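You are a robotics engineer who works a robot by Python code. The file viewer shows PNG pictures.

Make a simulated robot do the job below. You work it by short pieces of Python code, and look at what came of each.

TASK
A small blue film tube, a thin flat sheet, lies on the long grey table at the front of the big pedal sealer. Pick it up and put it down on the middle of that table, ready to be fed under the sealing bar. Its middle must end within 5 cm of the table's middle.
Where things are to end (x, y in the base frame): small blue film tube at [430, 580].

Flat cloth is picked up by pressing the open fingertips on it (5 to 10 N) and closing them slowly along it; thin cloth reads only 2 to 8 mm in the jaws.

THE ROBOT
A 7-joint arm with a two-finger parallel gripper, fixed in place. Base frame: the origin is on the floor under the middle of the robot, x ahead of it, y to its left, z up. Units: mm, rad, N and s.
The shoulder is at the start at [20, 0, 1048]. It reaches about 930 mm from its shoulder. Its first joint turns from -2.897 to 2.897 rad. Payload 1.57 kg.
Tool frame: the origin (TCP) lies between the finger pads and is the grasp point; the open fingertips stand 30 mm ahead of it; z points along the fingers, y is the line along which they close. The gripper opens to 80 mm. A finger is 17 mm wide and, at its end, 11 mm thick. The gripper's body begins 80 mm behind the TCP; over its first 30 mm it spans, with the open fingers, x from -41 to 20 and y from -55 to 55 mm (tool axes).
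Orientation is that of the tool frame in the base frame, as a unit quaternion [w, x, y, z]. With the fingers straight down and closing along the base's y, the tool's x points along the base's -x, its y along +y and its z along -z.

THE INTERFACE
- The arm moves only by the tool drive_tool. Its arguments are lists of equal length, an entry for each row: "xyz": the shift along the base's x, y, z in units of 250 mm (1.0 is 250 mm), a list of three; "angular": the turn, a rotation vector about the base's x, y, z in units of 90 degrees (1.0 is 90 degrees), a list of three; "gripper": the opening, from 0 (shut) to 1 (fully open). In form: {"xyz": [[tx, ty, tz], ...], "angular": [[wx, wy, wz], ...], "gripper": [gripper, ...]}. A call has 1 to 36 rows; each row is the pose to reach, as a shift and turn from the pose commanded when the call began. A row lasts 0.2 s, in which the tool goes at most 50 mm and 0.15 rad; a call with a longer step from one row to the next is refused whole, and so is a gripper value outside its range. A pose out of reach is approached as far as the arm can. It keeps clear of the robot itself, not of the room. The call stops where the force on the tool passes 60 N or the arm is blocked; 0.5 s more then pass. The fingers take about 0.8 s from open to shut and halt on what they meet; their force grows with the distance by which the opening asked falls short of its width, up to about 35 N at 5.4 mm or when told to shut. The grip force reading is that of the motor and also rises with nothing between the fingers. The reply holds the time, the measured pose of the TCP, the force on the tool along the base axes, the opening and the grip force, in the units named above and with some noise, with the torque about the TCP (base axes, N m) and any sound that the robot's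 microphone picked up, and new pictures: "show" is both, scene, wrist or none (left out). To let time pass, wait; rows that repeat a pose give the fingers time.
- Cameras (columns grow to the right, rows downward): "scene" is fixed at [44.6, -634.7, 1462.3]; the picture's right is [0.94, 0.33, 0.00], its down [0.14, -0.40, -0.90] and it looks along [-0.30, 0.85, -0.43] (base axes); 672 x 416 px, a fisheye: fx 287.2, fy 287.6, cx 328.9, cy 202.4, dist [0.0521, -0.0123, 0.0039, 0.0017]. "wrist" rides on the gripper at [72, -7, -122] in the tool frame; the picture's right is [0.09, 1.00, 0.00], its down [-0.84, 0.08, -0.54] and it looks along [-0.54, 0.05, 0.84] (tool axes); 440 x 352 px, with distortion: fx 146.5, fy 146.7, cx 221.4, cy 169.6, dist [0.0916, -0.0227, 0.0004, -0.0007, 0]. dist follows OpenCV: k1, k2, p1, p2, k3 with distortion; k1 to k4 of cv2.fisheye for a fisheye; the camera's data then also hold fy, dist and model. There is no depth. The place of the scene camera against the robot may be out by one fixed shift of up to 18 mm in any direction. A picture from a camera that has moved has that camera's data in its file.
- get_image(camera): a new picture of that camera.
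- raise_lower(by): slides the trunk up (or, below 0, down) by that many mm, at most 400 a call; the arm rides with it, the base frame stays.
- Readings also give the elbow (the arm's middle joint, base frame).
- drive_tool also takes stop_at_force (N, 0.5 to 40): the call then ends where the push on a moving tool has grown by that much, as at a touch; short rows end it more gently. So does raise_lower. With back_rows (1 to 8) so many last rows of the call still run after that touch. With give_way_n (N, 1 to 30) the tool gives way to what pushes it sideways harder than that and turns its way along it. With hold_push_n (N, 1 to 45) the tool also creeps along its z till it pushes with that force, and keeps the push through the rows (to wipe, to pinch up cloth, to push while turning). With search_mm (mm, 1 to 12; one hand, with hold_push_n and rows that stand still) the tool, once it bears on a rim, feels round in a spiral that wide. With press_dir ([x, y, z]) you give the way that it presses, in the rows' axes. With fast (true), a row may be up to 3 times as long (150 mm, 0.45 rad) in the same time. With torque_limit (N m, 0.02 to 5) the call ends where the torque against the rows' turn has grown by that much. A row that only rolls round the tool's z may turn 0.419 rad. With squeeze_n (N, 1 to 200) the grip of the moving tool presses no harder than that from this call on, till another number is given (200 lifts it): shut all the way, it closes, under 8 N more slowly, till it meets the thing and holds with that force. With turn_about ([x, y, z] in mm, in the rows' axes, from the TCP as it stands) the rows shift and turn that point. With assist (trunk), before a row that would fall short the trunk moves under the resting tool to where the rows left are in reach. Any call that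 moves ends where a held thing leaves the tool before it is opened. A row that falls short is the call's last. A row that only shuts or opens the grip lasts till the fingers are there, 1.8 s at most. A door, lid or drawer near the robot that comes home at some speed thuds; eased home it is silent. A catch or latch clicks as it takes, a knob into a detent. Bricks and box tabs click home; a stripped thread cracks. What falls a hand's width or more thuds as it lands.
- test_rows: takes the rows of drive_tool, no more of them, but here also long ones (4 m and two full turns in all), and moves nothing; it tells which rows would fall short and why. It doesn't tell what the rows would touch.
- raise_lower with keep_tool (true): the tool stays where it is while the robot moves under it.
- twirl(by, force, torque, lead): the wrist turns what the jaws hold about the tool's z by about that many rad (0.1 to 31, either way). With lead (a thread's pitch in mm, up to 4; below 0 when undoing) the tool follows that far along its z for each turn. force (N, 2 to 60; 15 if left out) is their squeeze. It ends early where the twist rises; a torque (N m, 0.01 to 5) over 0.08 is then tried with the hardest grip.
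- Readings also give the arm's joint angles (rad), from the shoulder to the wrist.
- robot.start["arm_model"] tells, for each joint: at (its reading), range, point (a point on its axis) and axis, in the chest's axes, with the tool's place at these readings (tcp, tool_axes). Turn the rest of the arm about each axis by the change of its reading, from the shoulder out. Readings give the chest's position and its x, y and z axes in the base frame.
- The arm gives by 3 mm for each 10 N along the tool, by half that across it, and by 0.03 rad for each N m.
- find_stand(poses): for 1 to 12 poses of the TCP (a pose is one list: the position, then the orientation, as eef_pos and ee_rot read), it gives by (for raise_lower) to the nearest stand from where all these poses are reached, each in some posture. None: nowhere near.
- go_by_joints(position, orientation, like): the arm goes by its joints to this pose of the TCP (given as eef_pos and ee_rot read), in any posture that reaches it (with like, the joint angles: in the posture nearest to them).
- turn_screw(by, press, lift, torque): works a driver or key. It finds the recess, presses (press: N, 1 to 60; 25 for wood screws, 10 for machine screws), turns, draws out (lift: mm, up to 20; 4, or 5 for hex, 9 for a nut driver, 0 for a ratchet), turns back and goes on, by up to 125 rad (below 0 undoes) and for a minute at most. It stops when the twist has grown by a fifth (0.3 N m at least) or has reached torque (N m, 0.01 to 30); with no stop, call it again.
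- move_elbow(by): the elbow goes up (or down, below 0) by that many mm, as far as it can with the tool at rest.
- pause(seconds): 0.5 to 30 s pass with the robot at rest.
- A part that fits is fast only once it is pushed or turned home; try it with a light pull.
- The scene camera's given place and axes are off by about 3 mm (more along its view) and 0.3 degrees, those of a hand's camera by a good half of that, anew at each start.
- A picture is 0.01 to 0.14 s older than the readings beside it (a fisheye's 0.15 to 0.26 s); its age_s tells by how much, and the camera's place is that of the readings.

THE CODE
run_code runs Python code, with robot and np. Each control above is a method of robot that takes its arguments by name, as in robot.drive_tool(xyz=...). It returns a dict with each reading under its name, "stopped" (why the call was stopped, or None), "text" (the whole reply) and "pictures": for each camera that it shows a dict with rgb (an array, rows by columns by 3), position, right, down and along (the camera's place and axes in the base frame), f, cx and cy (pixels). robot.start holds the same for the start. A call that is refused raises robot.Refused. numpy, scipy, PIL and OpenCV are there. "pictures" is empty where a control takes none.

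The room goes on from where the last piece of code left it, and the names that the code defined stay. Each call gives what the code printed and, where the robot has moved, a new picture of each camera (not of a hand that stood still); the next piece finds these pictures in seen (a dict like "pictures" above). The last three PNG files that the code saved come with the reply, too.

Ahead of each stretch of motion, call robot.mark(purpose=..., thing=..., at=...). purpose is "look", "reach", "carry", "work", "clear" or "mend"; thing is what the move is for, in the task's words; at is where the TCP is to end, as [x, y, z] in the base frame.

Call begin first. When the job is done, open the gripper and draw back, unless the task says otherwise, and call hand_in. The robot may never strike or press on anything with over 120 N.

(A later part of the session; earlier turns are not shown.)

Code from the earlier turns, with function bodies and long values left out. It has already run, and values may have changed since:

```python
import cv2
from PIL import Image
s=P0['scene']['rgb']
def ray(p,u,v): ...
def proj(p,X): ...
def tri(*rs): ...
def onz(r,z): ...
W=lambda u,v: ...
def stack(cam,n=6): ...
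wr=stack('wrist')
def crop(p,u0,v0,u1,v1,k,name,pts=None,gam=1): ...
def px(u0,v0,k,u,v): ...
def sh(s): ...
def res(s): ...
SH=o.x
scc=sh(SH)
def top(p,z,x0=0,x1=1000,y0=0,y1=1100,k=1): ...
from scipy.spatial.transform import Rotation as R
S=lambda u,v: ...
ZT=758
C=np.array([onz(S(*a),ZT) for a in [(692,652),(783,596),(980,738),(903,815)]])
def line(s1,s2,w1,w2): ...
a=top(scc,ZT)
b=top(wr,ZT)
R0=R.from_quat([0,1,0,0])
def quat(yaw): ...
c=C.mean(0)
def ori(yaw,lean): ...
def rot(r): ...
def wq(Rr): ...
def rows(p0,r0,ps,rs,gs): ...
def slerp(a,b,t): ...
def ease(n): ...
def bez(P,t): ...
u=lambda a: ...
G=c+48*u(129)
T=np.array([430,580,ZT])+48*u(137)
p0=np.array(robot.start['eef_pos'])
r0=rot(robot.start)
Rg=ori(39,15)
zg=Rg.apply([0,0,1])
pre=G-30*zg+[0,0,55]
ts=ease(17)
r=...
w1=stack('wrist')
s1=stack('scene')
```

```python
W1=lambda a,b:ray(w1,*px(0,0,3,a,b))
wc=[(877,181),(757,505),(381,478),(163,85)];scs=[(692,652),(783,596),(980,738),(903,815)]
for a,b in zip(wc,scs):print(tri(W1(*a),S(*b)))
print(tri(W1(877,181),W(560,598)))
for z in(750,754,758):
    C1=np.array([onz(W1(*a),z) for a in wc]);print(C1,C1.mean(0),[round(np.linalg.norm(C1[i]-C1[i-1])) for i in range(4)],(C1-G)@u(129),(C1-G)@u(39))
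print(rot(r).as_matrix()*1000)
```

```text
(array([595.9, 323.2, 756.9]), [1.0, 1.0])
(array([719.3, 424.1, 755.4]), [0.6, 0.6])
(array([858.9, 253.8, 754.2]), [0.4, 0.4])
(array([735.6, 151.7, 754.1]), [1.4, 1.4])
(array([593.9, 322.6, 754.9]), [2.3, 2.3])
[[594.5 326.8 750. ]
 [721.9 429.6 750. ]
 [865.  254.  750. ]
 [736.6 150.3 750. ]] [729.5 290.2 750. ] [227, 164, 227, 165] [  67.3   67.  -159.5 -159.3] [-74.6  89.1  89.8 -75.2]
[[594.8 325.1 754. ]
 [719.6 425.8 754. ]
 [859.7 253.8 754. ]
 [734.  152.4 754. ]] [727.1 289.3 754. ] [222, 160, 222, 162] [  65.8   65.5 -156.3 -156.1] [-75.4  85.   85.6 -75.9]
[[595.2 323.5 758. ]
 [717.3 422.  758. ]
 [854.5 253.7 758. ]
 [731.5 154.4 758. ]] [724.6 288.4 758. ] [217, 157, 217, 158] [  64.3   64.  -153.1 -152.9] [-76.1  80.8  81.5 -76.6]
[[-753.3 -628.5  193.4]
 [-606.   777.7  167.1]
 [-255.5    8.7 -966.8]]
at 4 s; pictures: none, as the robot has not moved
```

```python
ZT=755;c=np.array([726.5,289,ZT]);G=c+48*u(129)+4*u(39)
Rg2=R.from_rotvec(-0.007*u(39))*Rg
print(Rg2.as_matrix()[2]*1000)
g=G-30*zg
near=np.array([g[0],g[1],793.])
ps=[pre+(near-pre)*t for t in np.linspace(.1,1,10)]+[near-[0,0,1.5*i] for i in range(1,11)]
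rs=[slerp(Rg,Rg2,min(1,(i+1)/8)) for i in range(len(ps))]
r=robot.drive_tool(**rows(pre,Rg,ps,rs,[1]*len(ps)),stop_at_force=3)
print(r['text']);print(rot(r).as_matrix()*1000)
```

```text
[-258.8   -7.  -965.9]
time_s: 6.9
eef_pos: [692.2, 323.8, 791.7]
ee_rot: [0.125, -0.33, 0.935, 0.041]
force: [-1.2, 0.4, 0.9]
ft_torque: [0.0, 0.05, -0.01]
width: 80.0
grasp_force: 0.1
joint angles: [-0.382, 1.347, 0.176, 0.581, -0.126, 0.962, -0.22]
elbow: [352.9, 139.8, 1092.8]
joints allow a turn about the tool's z of: [3.491, -2.967]
trunk travel left (down, up): [-228.0, 252.0]
chest position: [0.2, 0.0, 1047.8]
chest axes: [[1.0, 0.0, 0.0001], [0.0, 1.0, 0.0], [-0.0001, 0.0, 1.0]]
stopped in row 13: the force on the tool changed by as much as was asked; the commanded pose now lies on the row's line, as far along as the tool got
[[-751.1 -627.1  206.6]
 [-606.6  778.9  159.1]
 [-260.7   -5.8 -965.4]]
at 7 s; pictures: scene, wrist
```

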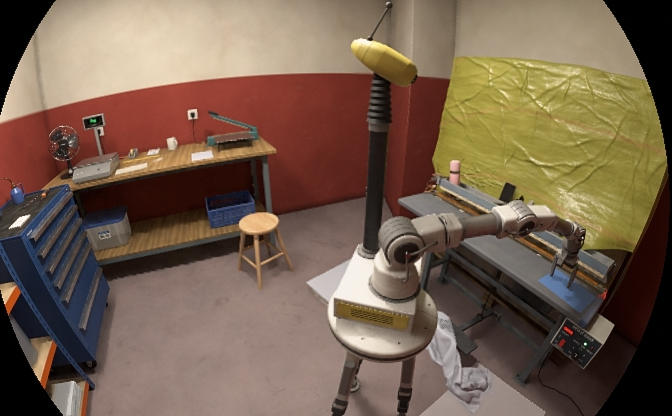

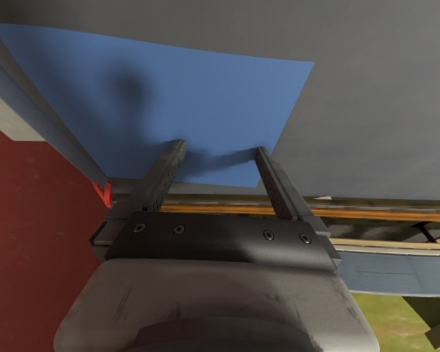

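```python
touch=np.array(r['eef_pos']);w2=stack('wrist',3)
gs=[1]*4+list(np.linspace(1,0,11)[1:])
r=robot.drive_tool(xyz=[[0,0,0]]*len(gs),angular=[[0,0,0]]*len(gs),gripper=[float(x) for x in gs],hold_push_n=7,press_dir=[0,0,-1])
print(r['text'])
def look(pts=None,box=(460,170,640,340)):
    global w,s
    w=stack('wrist',4);s=stack('scene',4);s['position']=s['position']+SH
    crop(w,0,0,440,352,3,'w.png',None if pts is None else proj(w,pts),.8)
    crop(s,*box,6,'s.png',None if pts is None else proj(s,pts))
look()
```

```text
time_s: 12.3
eef_pos: [693.4, 323.8, 791.4]
ee_rot: [0.126, -0.329, 0.935, 0.042]
force: [0.3, 0.0, 5.7]
mean force: [-0.25, 0.18, 6.61]
ft_torque: [0.0, 0.03, -0.01]
width: 1.6
grasp_force: 31.6
joint angles: [-0.382, 1.353, 0.175, 0.571, -0.126, 0.965, -0.22]
elbow: [348.6, 140.3, 1092.5]
joints allow a turn about the tool's z of: [3.491, -2.967]
trunk travel left (down, up): [-228.0, 252.0]
chest position: [-0.1, -0.1, 1047.8]
chest axes: [[1.0, 0.0, 0.0004], [0.0, 1.0, 0.0002], [-0.0004, -0.0002, 1.0]]
at 13 s; pictures: scene, wrist, w.png, s.png
```

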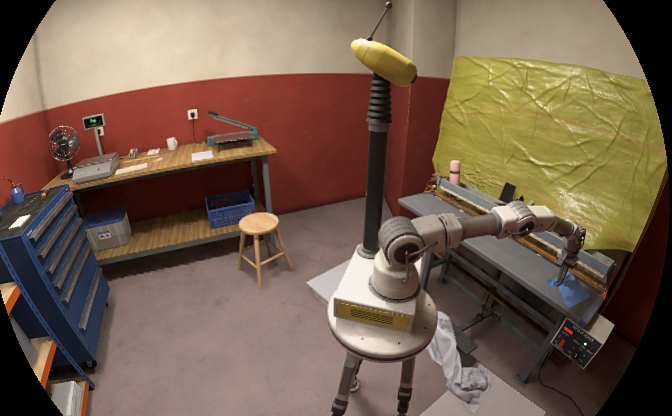

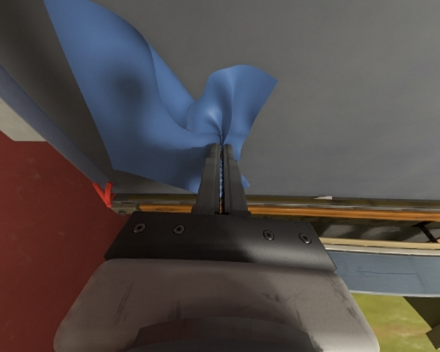

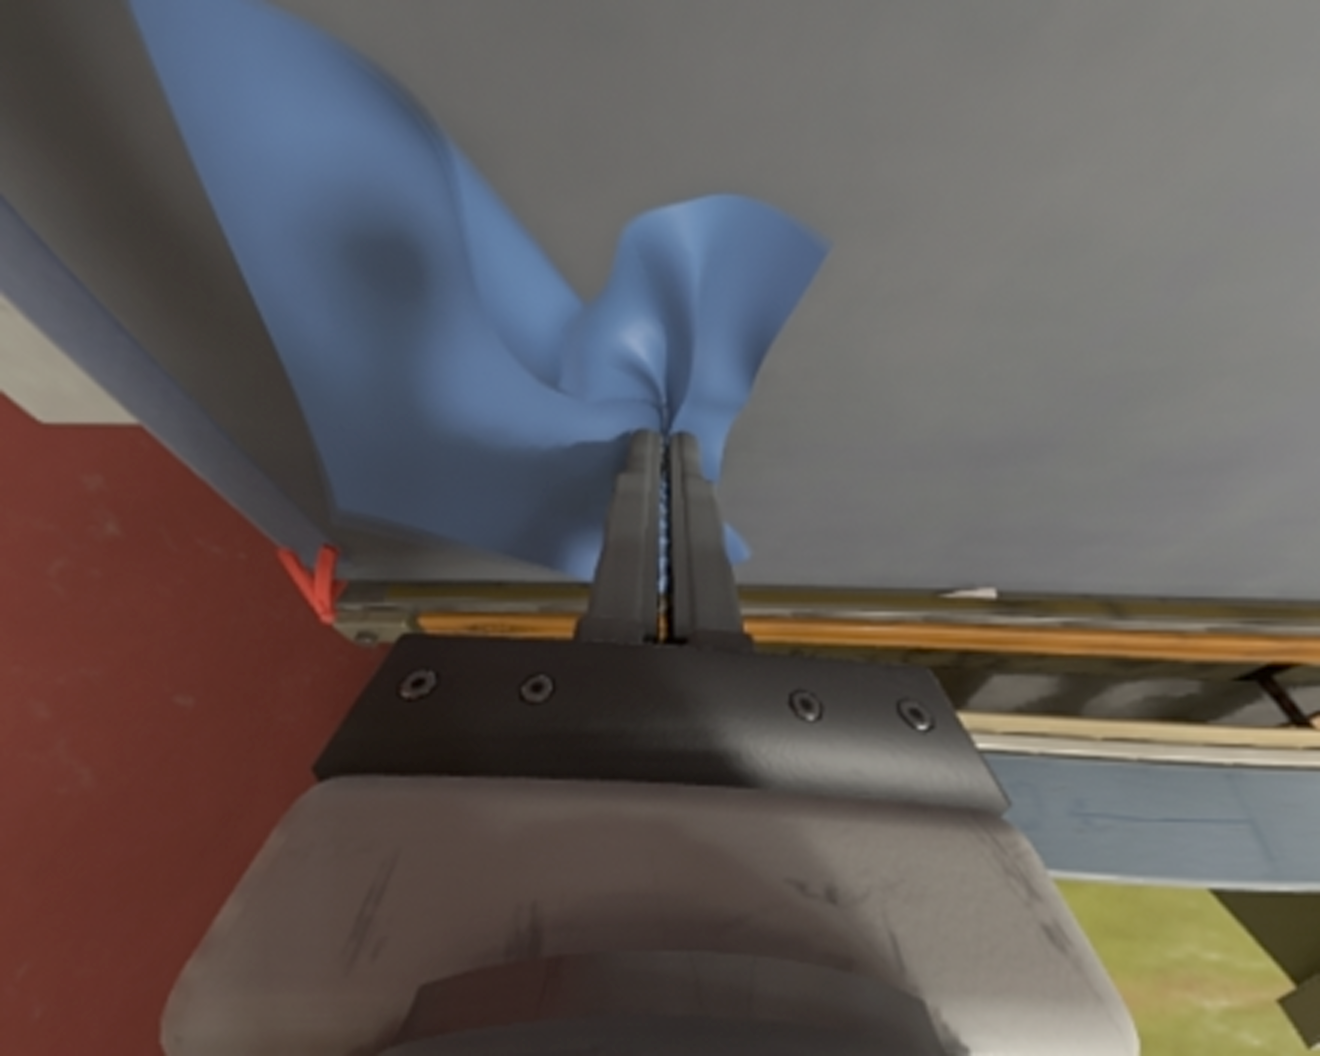

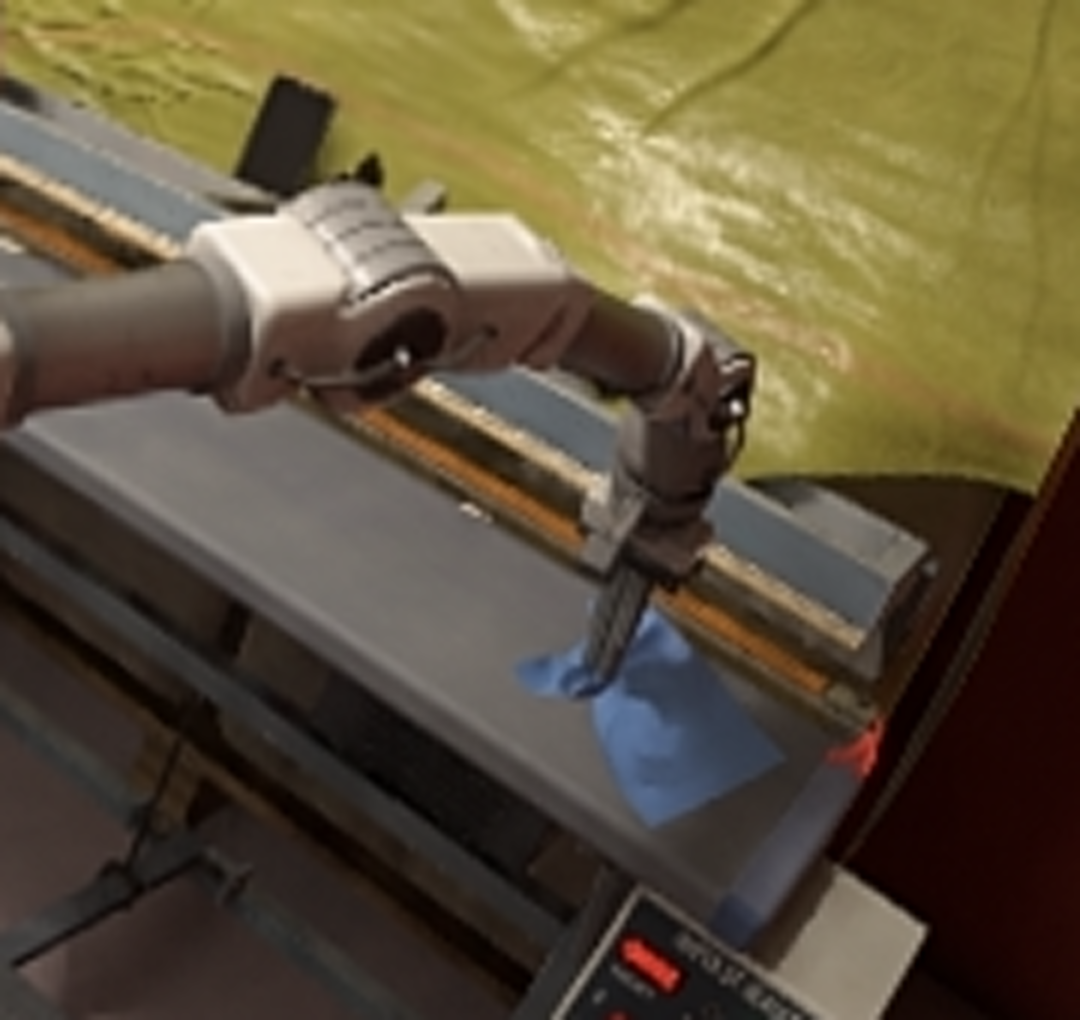

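```python
pc=np.array(r['eef_pos'])-[0,0,2];rc=Rg2
Rt=ori(47,15)
T=np.array([430,580,ZT])+48*u(137)+3*u(47)
tp=T-30*Rt.apply([0,0,1]);tp[2]=792
robot.mark(purpose='carry',thing='small blue film tube',at=tp.tolist())
up=pc+70*u(137)+[0,0,170];Ru=ori(42,17)
ts=ease(12)
r=robot.drive_tool(**rows(pc,rc,[bez([pc,pc+[0,0,130],up],t) for t in ts],[slerp(rc,Ru,t) for t in ts],[0]*len(ts)))
print(r['text']);look()
```

```text
time_s: 15.7
eef_pos: [642.8, 370.4, 957.8]
ee_rot: [0.138, -0.355, 0.923, 0.053]
force: [-0.3, -0.5, 0.7]
ft_torque: [0.02, -0.01, -0.01]
width: 1.6
grasp_force: 31.4
joint angles: [-0.443, 1.004, 0.194, 0.796, -0.117, 1.061, -0.168]
elbow: [308.0, 143.7, 1213.2]
joints allow a turn about the tool's z of: [3.491, -2.967]
trunk travel left (down, up): [-228.0, 252.0]
chest position: [0.1, 0.0, 1047.8]
chest axes: [[1.0, 0.0, 0.0001], [0.0, 1.0, 0.0001], [-0.0001, -0.0001, 1.0]]
at 17 s; pictures: scene, wrist, w.png, s.png
```

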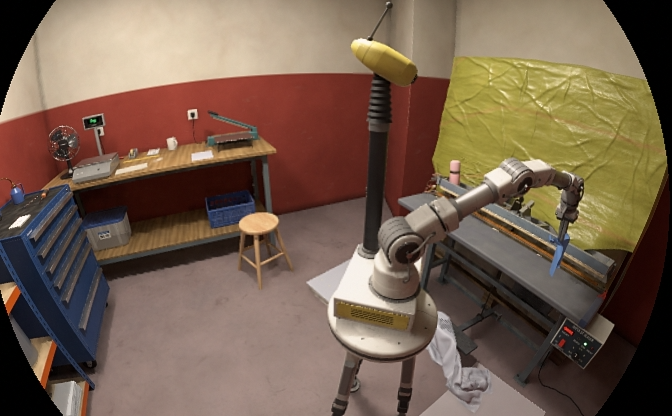

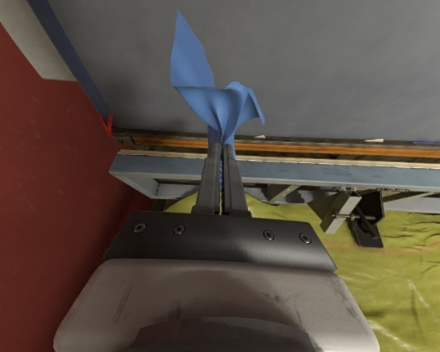

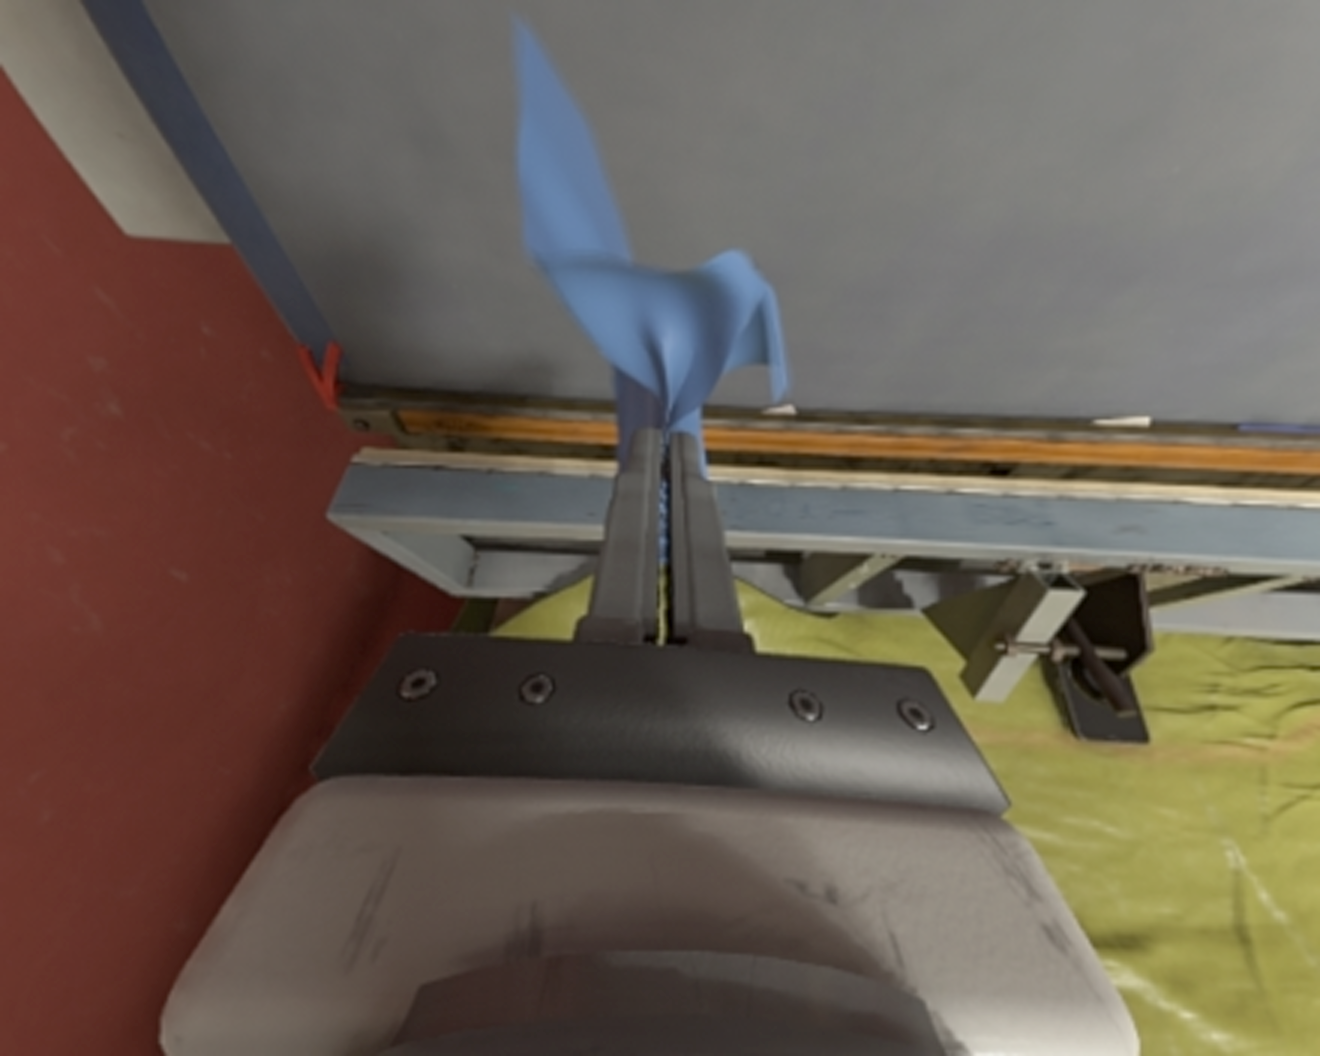

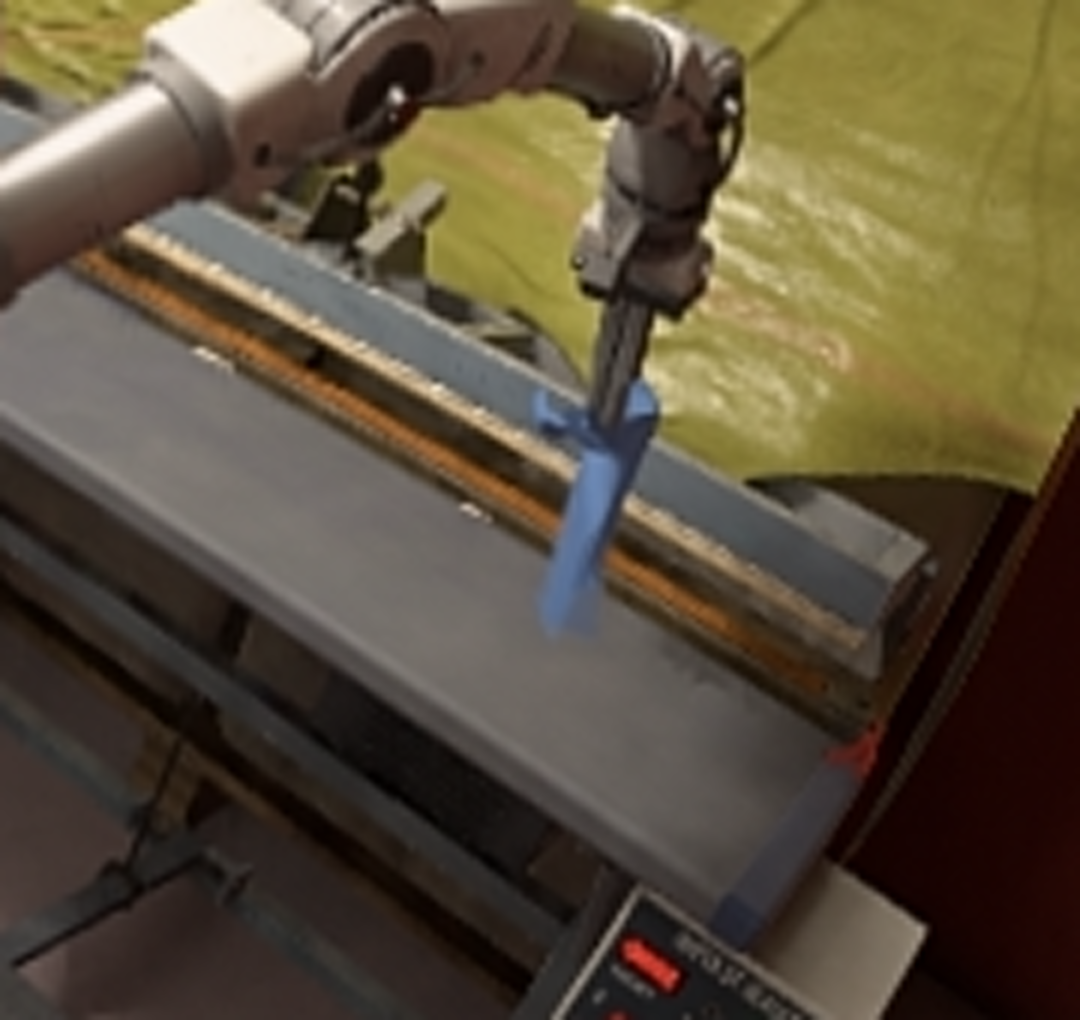

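```python
look()
print(tri(ray(w,*px(0,0,3,518,15)),ray(s,*px(460,170,6,553,637))))
e=[onz(ray(w,*px(0,0,3,*a)),759) for a in[(345,382),(600,398),(900,412),(1230,423)]];print(e,np.degrees(np.arctan2(*(e[-1]-e[0])[[1,0]])),[(x-[430,580,759])@u(47) for x in e])
crop(s,530,220,590,290,16,'s.png')
```

```text
(array([618.2, 269.2, 821.8]), [2.2, 2.2])
[array([892.5, 274.4, 759. ]), array([756.8, 410.1, 759. ]), array([590.2, 578.9, 759. ]), array([420.5, 750.1, 759. ])] 134.78074794210104 [np.float64(91.97073057060845), np.float64(98.5974761933294), np.float64(108.44057605909377), np.float64(117.92265547663614)]
at 18 s; pictures: w.png, s.png
```

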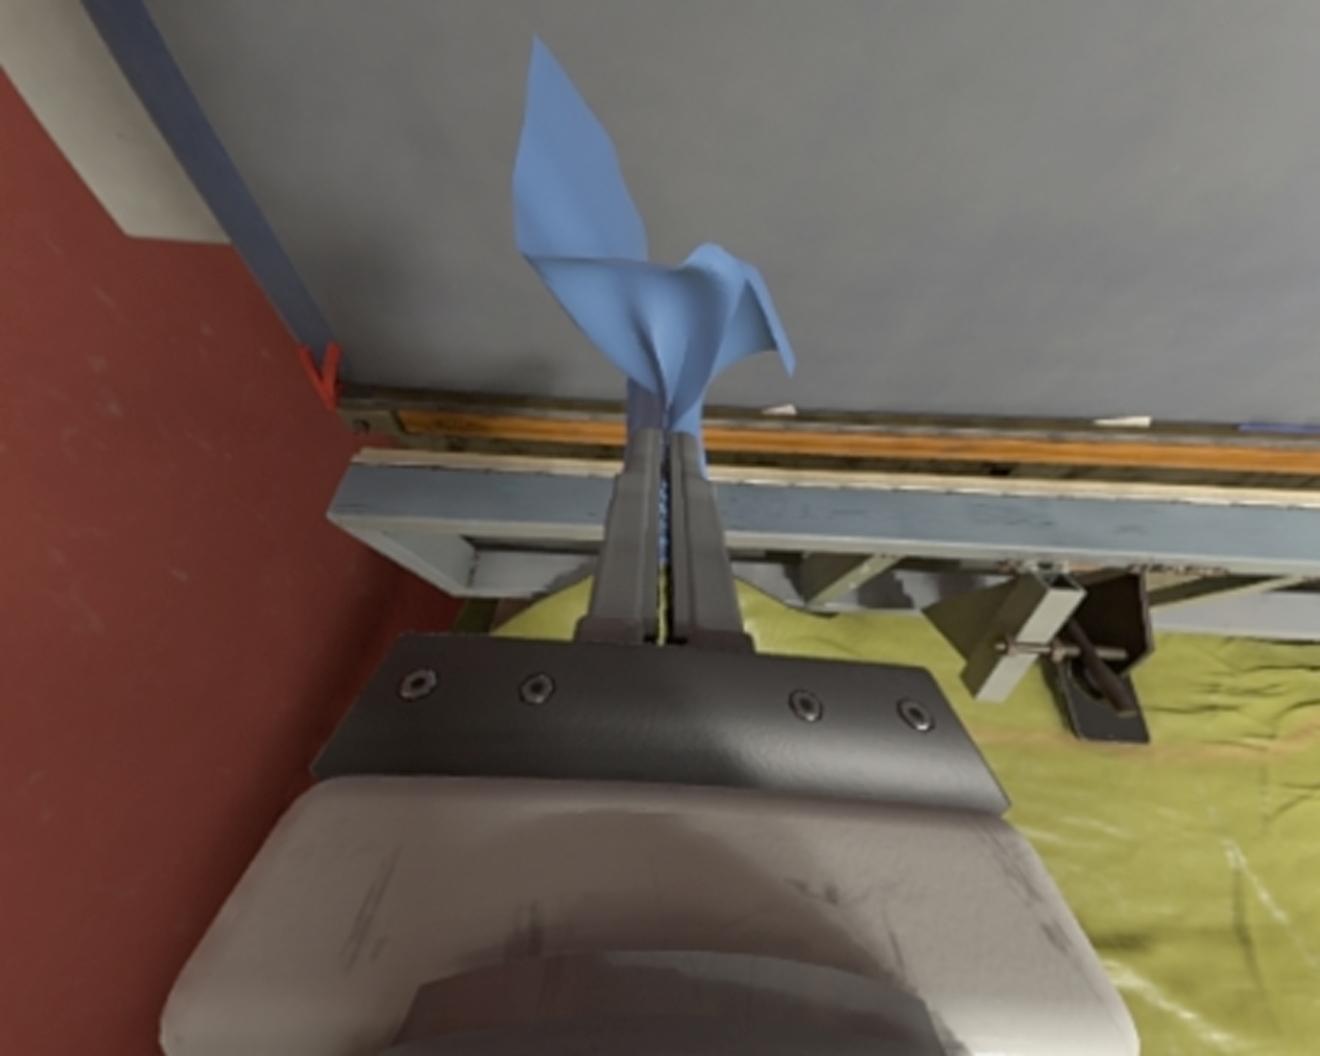

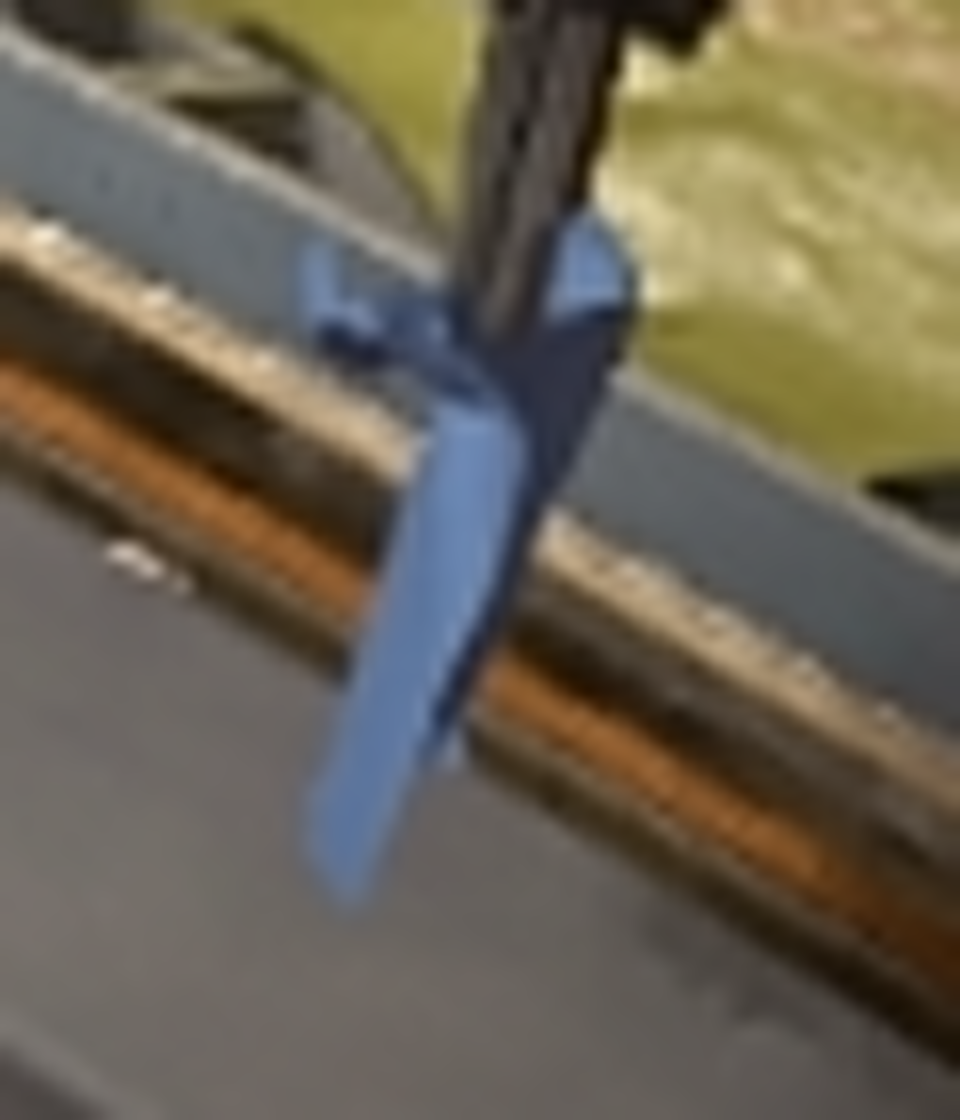

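```python
Rt=R.from_rotvec(-0.003*u(45))*ori(45,15)
T=np.array([430,580,ZT])+48*u(135)+4*u(45)
tp=T-30*Rt.apply([0,0,1]);tp[2]=797
robot.mark(purpose='carry',thing='small blue film tube',at=[tp[0],tp[1],792.])
ts=ease(24)
r=robot.drive_tool(**rows(up,Ru,[bez([up,up+130*u(135),tp-110*u(135)+[0,0,45],tp],t) for t in ts],[slerp(Ru,Rt,min(1,1.5*t)) for t in ts],[0]*len(ts)))
print(r['text']);look([[430,580,759]],(420,160,600,330))
```

```text
time_s: 22.9
eef_pos: [393.2, 610.1, 796.5]
ee_rot: [0.119, -0.378, 0.917, 0.047]
force: [-0.5, -0.7, -0.5]
ft_torque: [0.01, -0.03, -0.02]
width: 1.6
grasp_force: 31.4
joint angles: [-1.011, 1.187, 0.082, 0.899, -0.197, 0.817, 0.368]
elbow: [203.4, 293.5, 1149.6]
joints allow a turn about the tool's z of: [2.967, -3.665]
trunk travel left (down, up): [-228.0, 252.0]
chest position: [0.2, 0.0, 1047.8]
chest axes: [[1.0, 0.0, 0.0], [0.0, 1.0, 0.0], [0.0, 0.0, 1.0]]
at 24 s; pictures: scene, wrist, w.png, s.png
```

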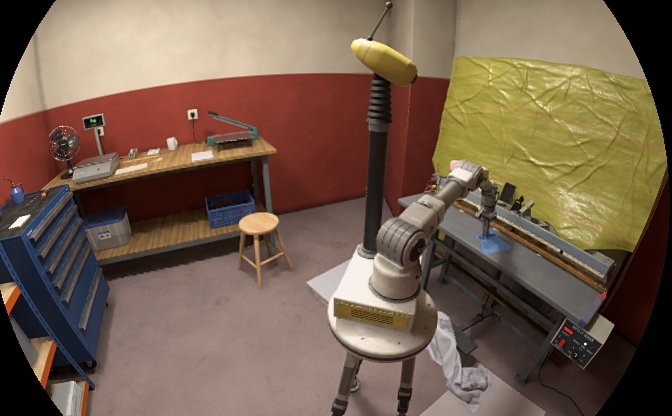

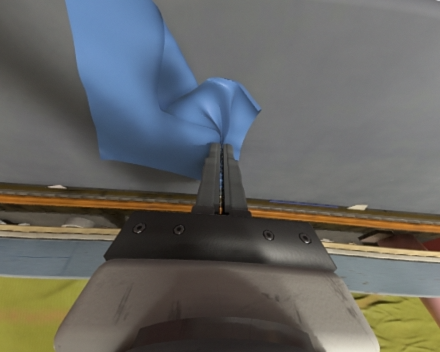

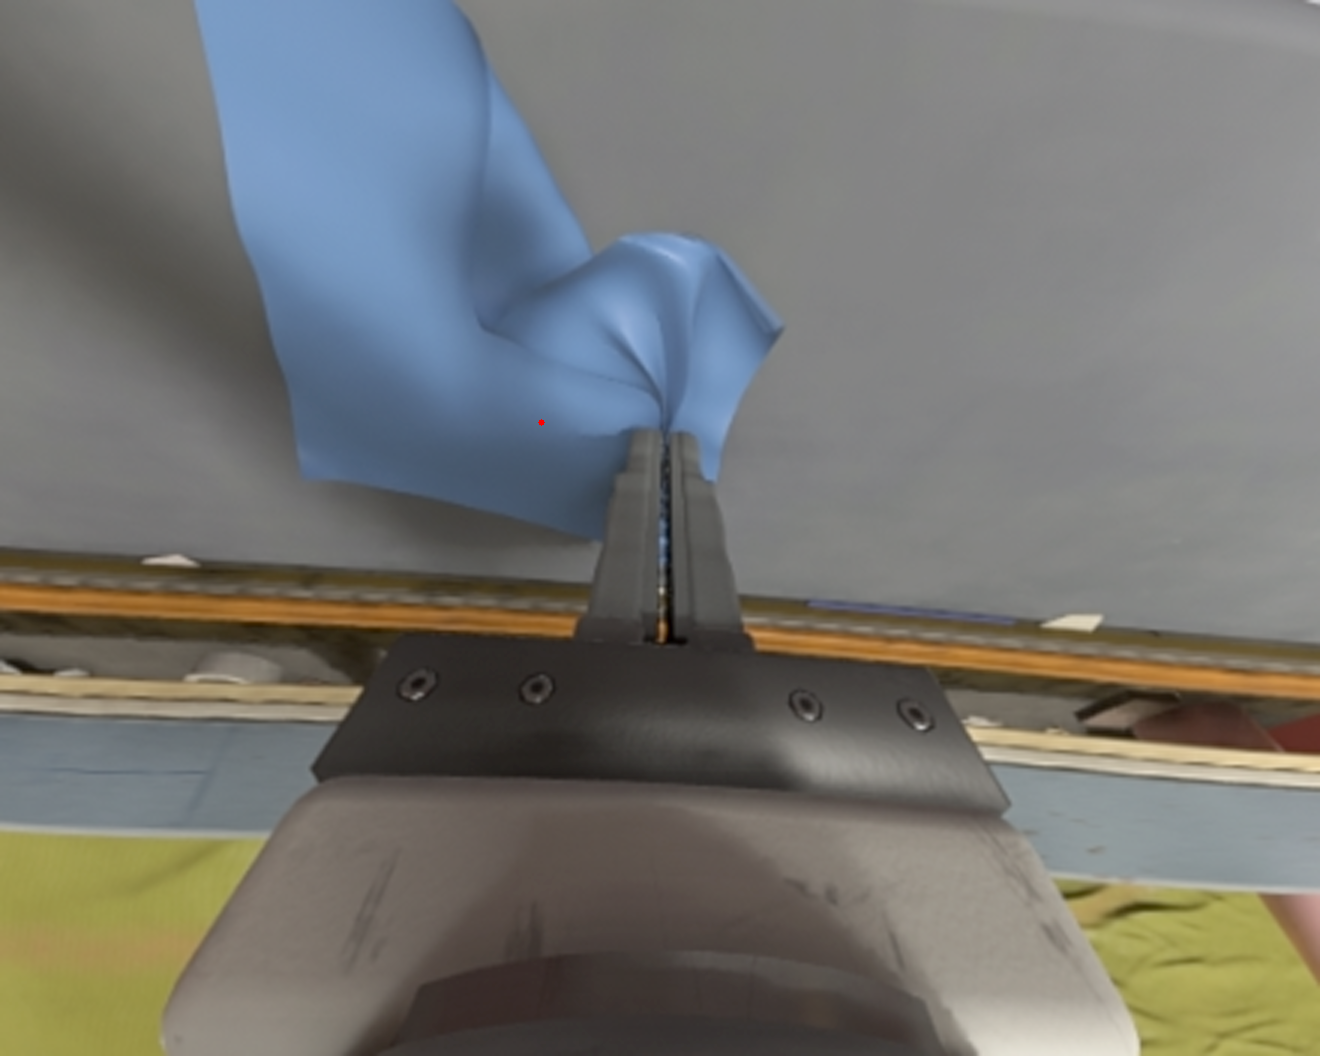

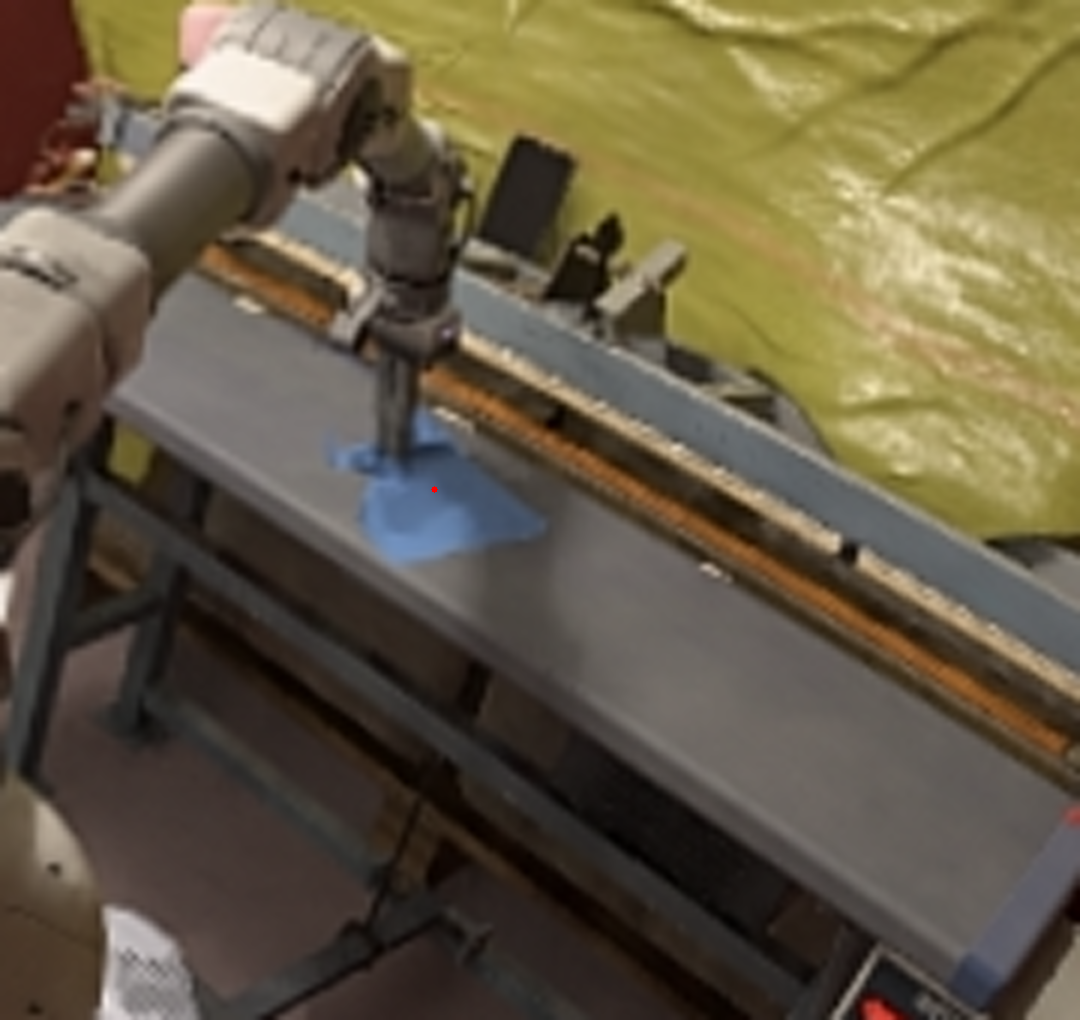

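```python
M=np.array([430,580,758.])
def ab(X):return np.array([(X-M)@u(135),(X-M)@u(45)])
def tv(p,k=2.5,z=758):
    a,b=np.meshgrid(np.arange(200,-200,-1/k),np.arange(160,-160,-1/k))
    X=np.array([430,580,z])+a.reshape(-1,1)*u(135)+b.reshape(-1,1)*u(45)
    uv=proj(p,X).astype(np.float32)
    d=X-p['position'];cc=d@p['along']/np.linalg.norm(d,axis=1);uv[cc<.47]=-10
    uv=uv.reshape(a.shape+(2,))
    im=cv2.remap(p['rgb'],uv[...,0],uv[...,1],cv2.INTER_CUBIC)
    f=im.astype(float);m=((f[...,2]-f[...,0])>30).astype(np.uint8)
    n,l,st,_=cv2.connectedComponentsWithStats(m);m=l==1+np.argmax(st[1:,4])
    print('blue centroid',X[m.ravel()].mean(0),'area',m.sum()/k/k,cv2.minAreaRect(np.stack([a[m],b[m]],1).astype(np.float32)))
    cv2.circle(im,(int(200*k),int(160*k)),int(50*k),(255,0,0),1);return im
Image.fromarray(np.hstack([tv(s),tv(w)])).save('t.png')
print(ab(onz(ray(w,*px(0,0,3,303,477)),758)),ab(onz(ray(s,*px(420,160,6,548,528)),758)),ab(onz(ray(s,*px(420,160,6,398,566)),758)))
```

```text
blue centroid [423.5 566.9 758. ] area 18204.96 ((16.589492797851562, -10.617477416992188), (197.98927307128906, 157.98587036132812), 21.514501571655273)
blue centroid [426.  555.4 758. ] area 17868.16 ((-6.918708801269531, -21.693557739257812), (169.301513671875, 156.43222045898438), 9.25198745727539)
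[-103.    41.7] [-87.2  40.8] [ -50.8 -116.9]
at 24 s; pictures: t.png
```

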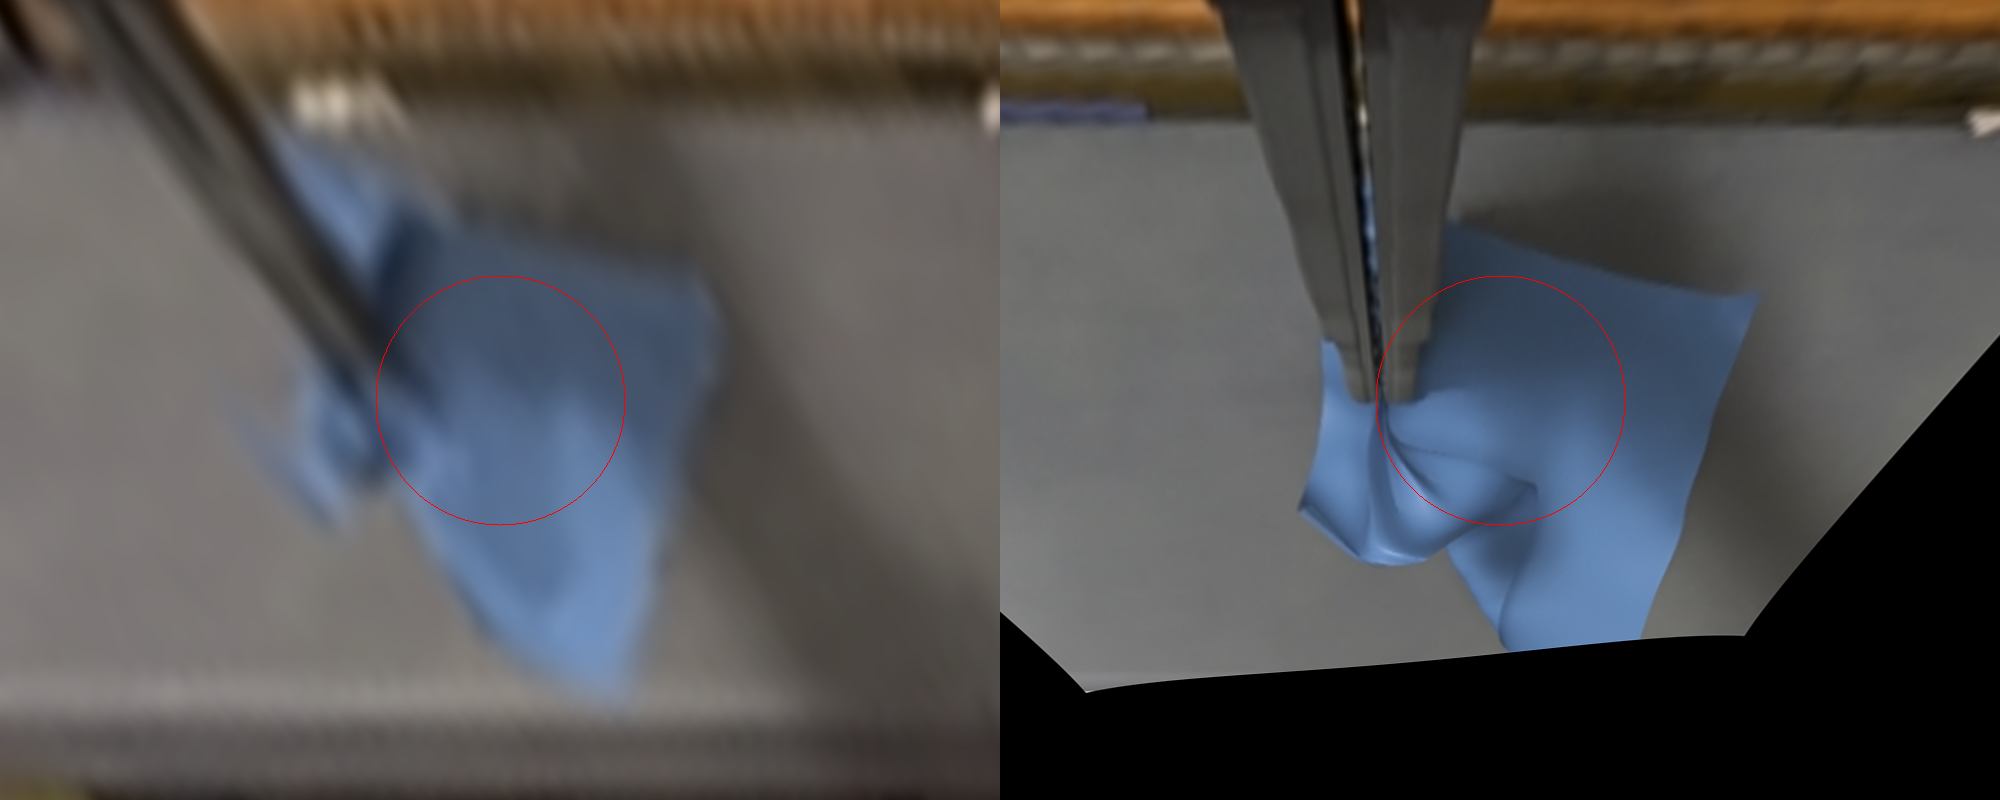

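```python
Rt2=R.from_rotvec(-0.003*u(54))*ori(54,15)
tp2=T+7*u(45)-30*Rt2.apply([0,0,1]);tp2[2]=794.5
robot.mark(purpose='carry',thing='small blue film tube',at=[tp2[0],tp2[1],792.])
ts=ease(5)
ps=[tp+(tp2-tp)*t for t in ts]+[tp2-[0,0,1.3*i] for i in range(1,8)]
rs=[slerp(Rt,Rt2,t) for t in ts]+[Rt2]*7
r=robot.drive_tool(**rows(tp,Rt,ps,rs,[0]*len(ps)),stop_at_force=3)
print(r['text'])
if r['eef_pos'][2]<793.5:
    robot.mark(purpose='clear',thing='small blue film tube',at=list(r['eef_pos']))
    gs=[0,0]+list(np.linspace(0,1,11)[1:])
    r=robot.drive_tool(xyz=[[0,0,0]]*len(gs),angular=[[0,0,0]]*len(gs),gripper=[float(x) for x in gs],hold_push_n=3,press_dir=[0,0,-1])
    print(r['text'])
look([[430,580,759]],(420,160,600,330));Image.fromarray(np.hstack([tv(s),tv(w)])).save('t.png')
```

```text
time_s: 26.4
eef_pos: [398.9, 615.9, 790.0]
ee_rot: [0.117, -0.448, 0.884, 0.058]
force: [0.3, 0.9, -1.3]
ft_torque: [-0.02, -0.02, 0.01]
width: 1.6
grasp_force: 31.3
joint angles: [-0.969, 1.218, 0.145, 0.853, -0.209, 0.824, 0.185]
elbow: [213.3, 289.7, 1140.7]
joints allow a turn about the tool's z of: [3.142, -3.491]
trunk travel left (down, up): [-228.0, 252.0]
chest position: [0.2, 0.0, 1047.8]
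chest axes: [[1.0, 0.0, 0.0], [0.0, 1.0, 0.0], [0.0, 0.0, 1.0]]
stopped in row 9: the force on the tool changed by as much as was asked; the commanded pose now lies on the row's line, as far along as the tool got
time_s: 29.4
eef_pos: [398.8, 616.1, 790.0]
ee_rot: [0.118, -0.45, 0.883, 0.059]
force: [0.0, 0.1, 2.2]
mean force: [-0.06, -0.25, 3.03]
ft_torque: [0.05, 0.08, 0.01]
width: 79.4
grasp_force: 0.0
joint angles: [-0.967, 1.215, 0.147, 0.862, -0.211, 0.813, 0.183]
elbow: [215.7, 289.6, 1141.4]
joints allow a turn about the tool's z of: [3.142, -3.491]
trunk travel left (down, up): [-228.0, 252.0]
chest position: [0.2, -0.1, 1047.8]
chest axes: [[1.0, 0.0, 0.0001], [0.0, 1.0, 0.0002], [-0.0001, -0.0002, 1.0]]
blue centroid [411.5 608.5 758. ] area 16631.04 ((30.407546997070312, 5.4497528076171875), (202.37689208984375, 138.29188537597656), 18.613811492919922)
blue centroid [428.6 596.8 758. ] area 24849.920000000002 ((8.725509643554688, 15.471824645996094), (169.04251098632812, 214.23866271972656), 84.70076751708984)
at 31 s; pictures: scene, wrist, w.png, s.png, t.png
```

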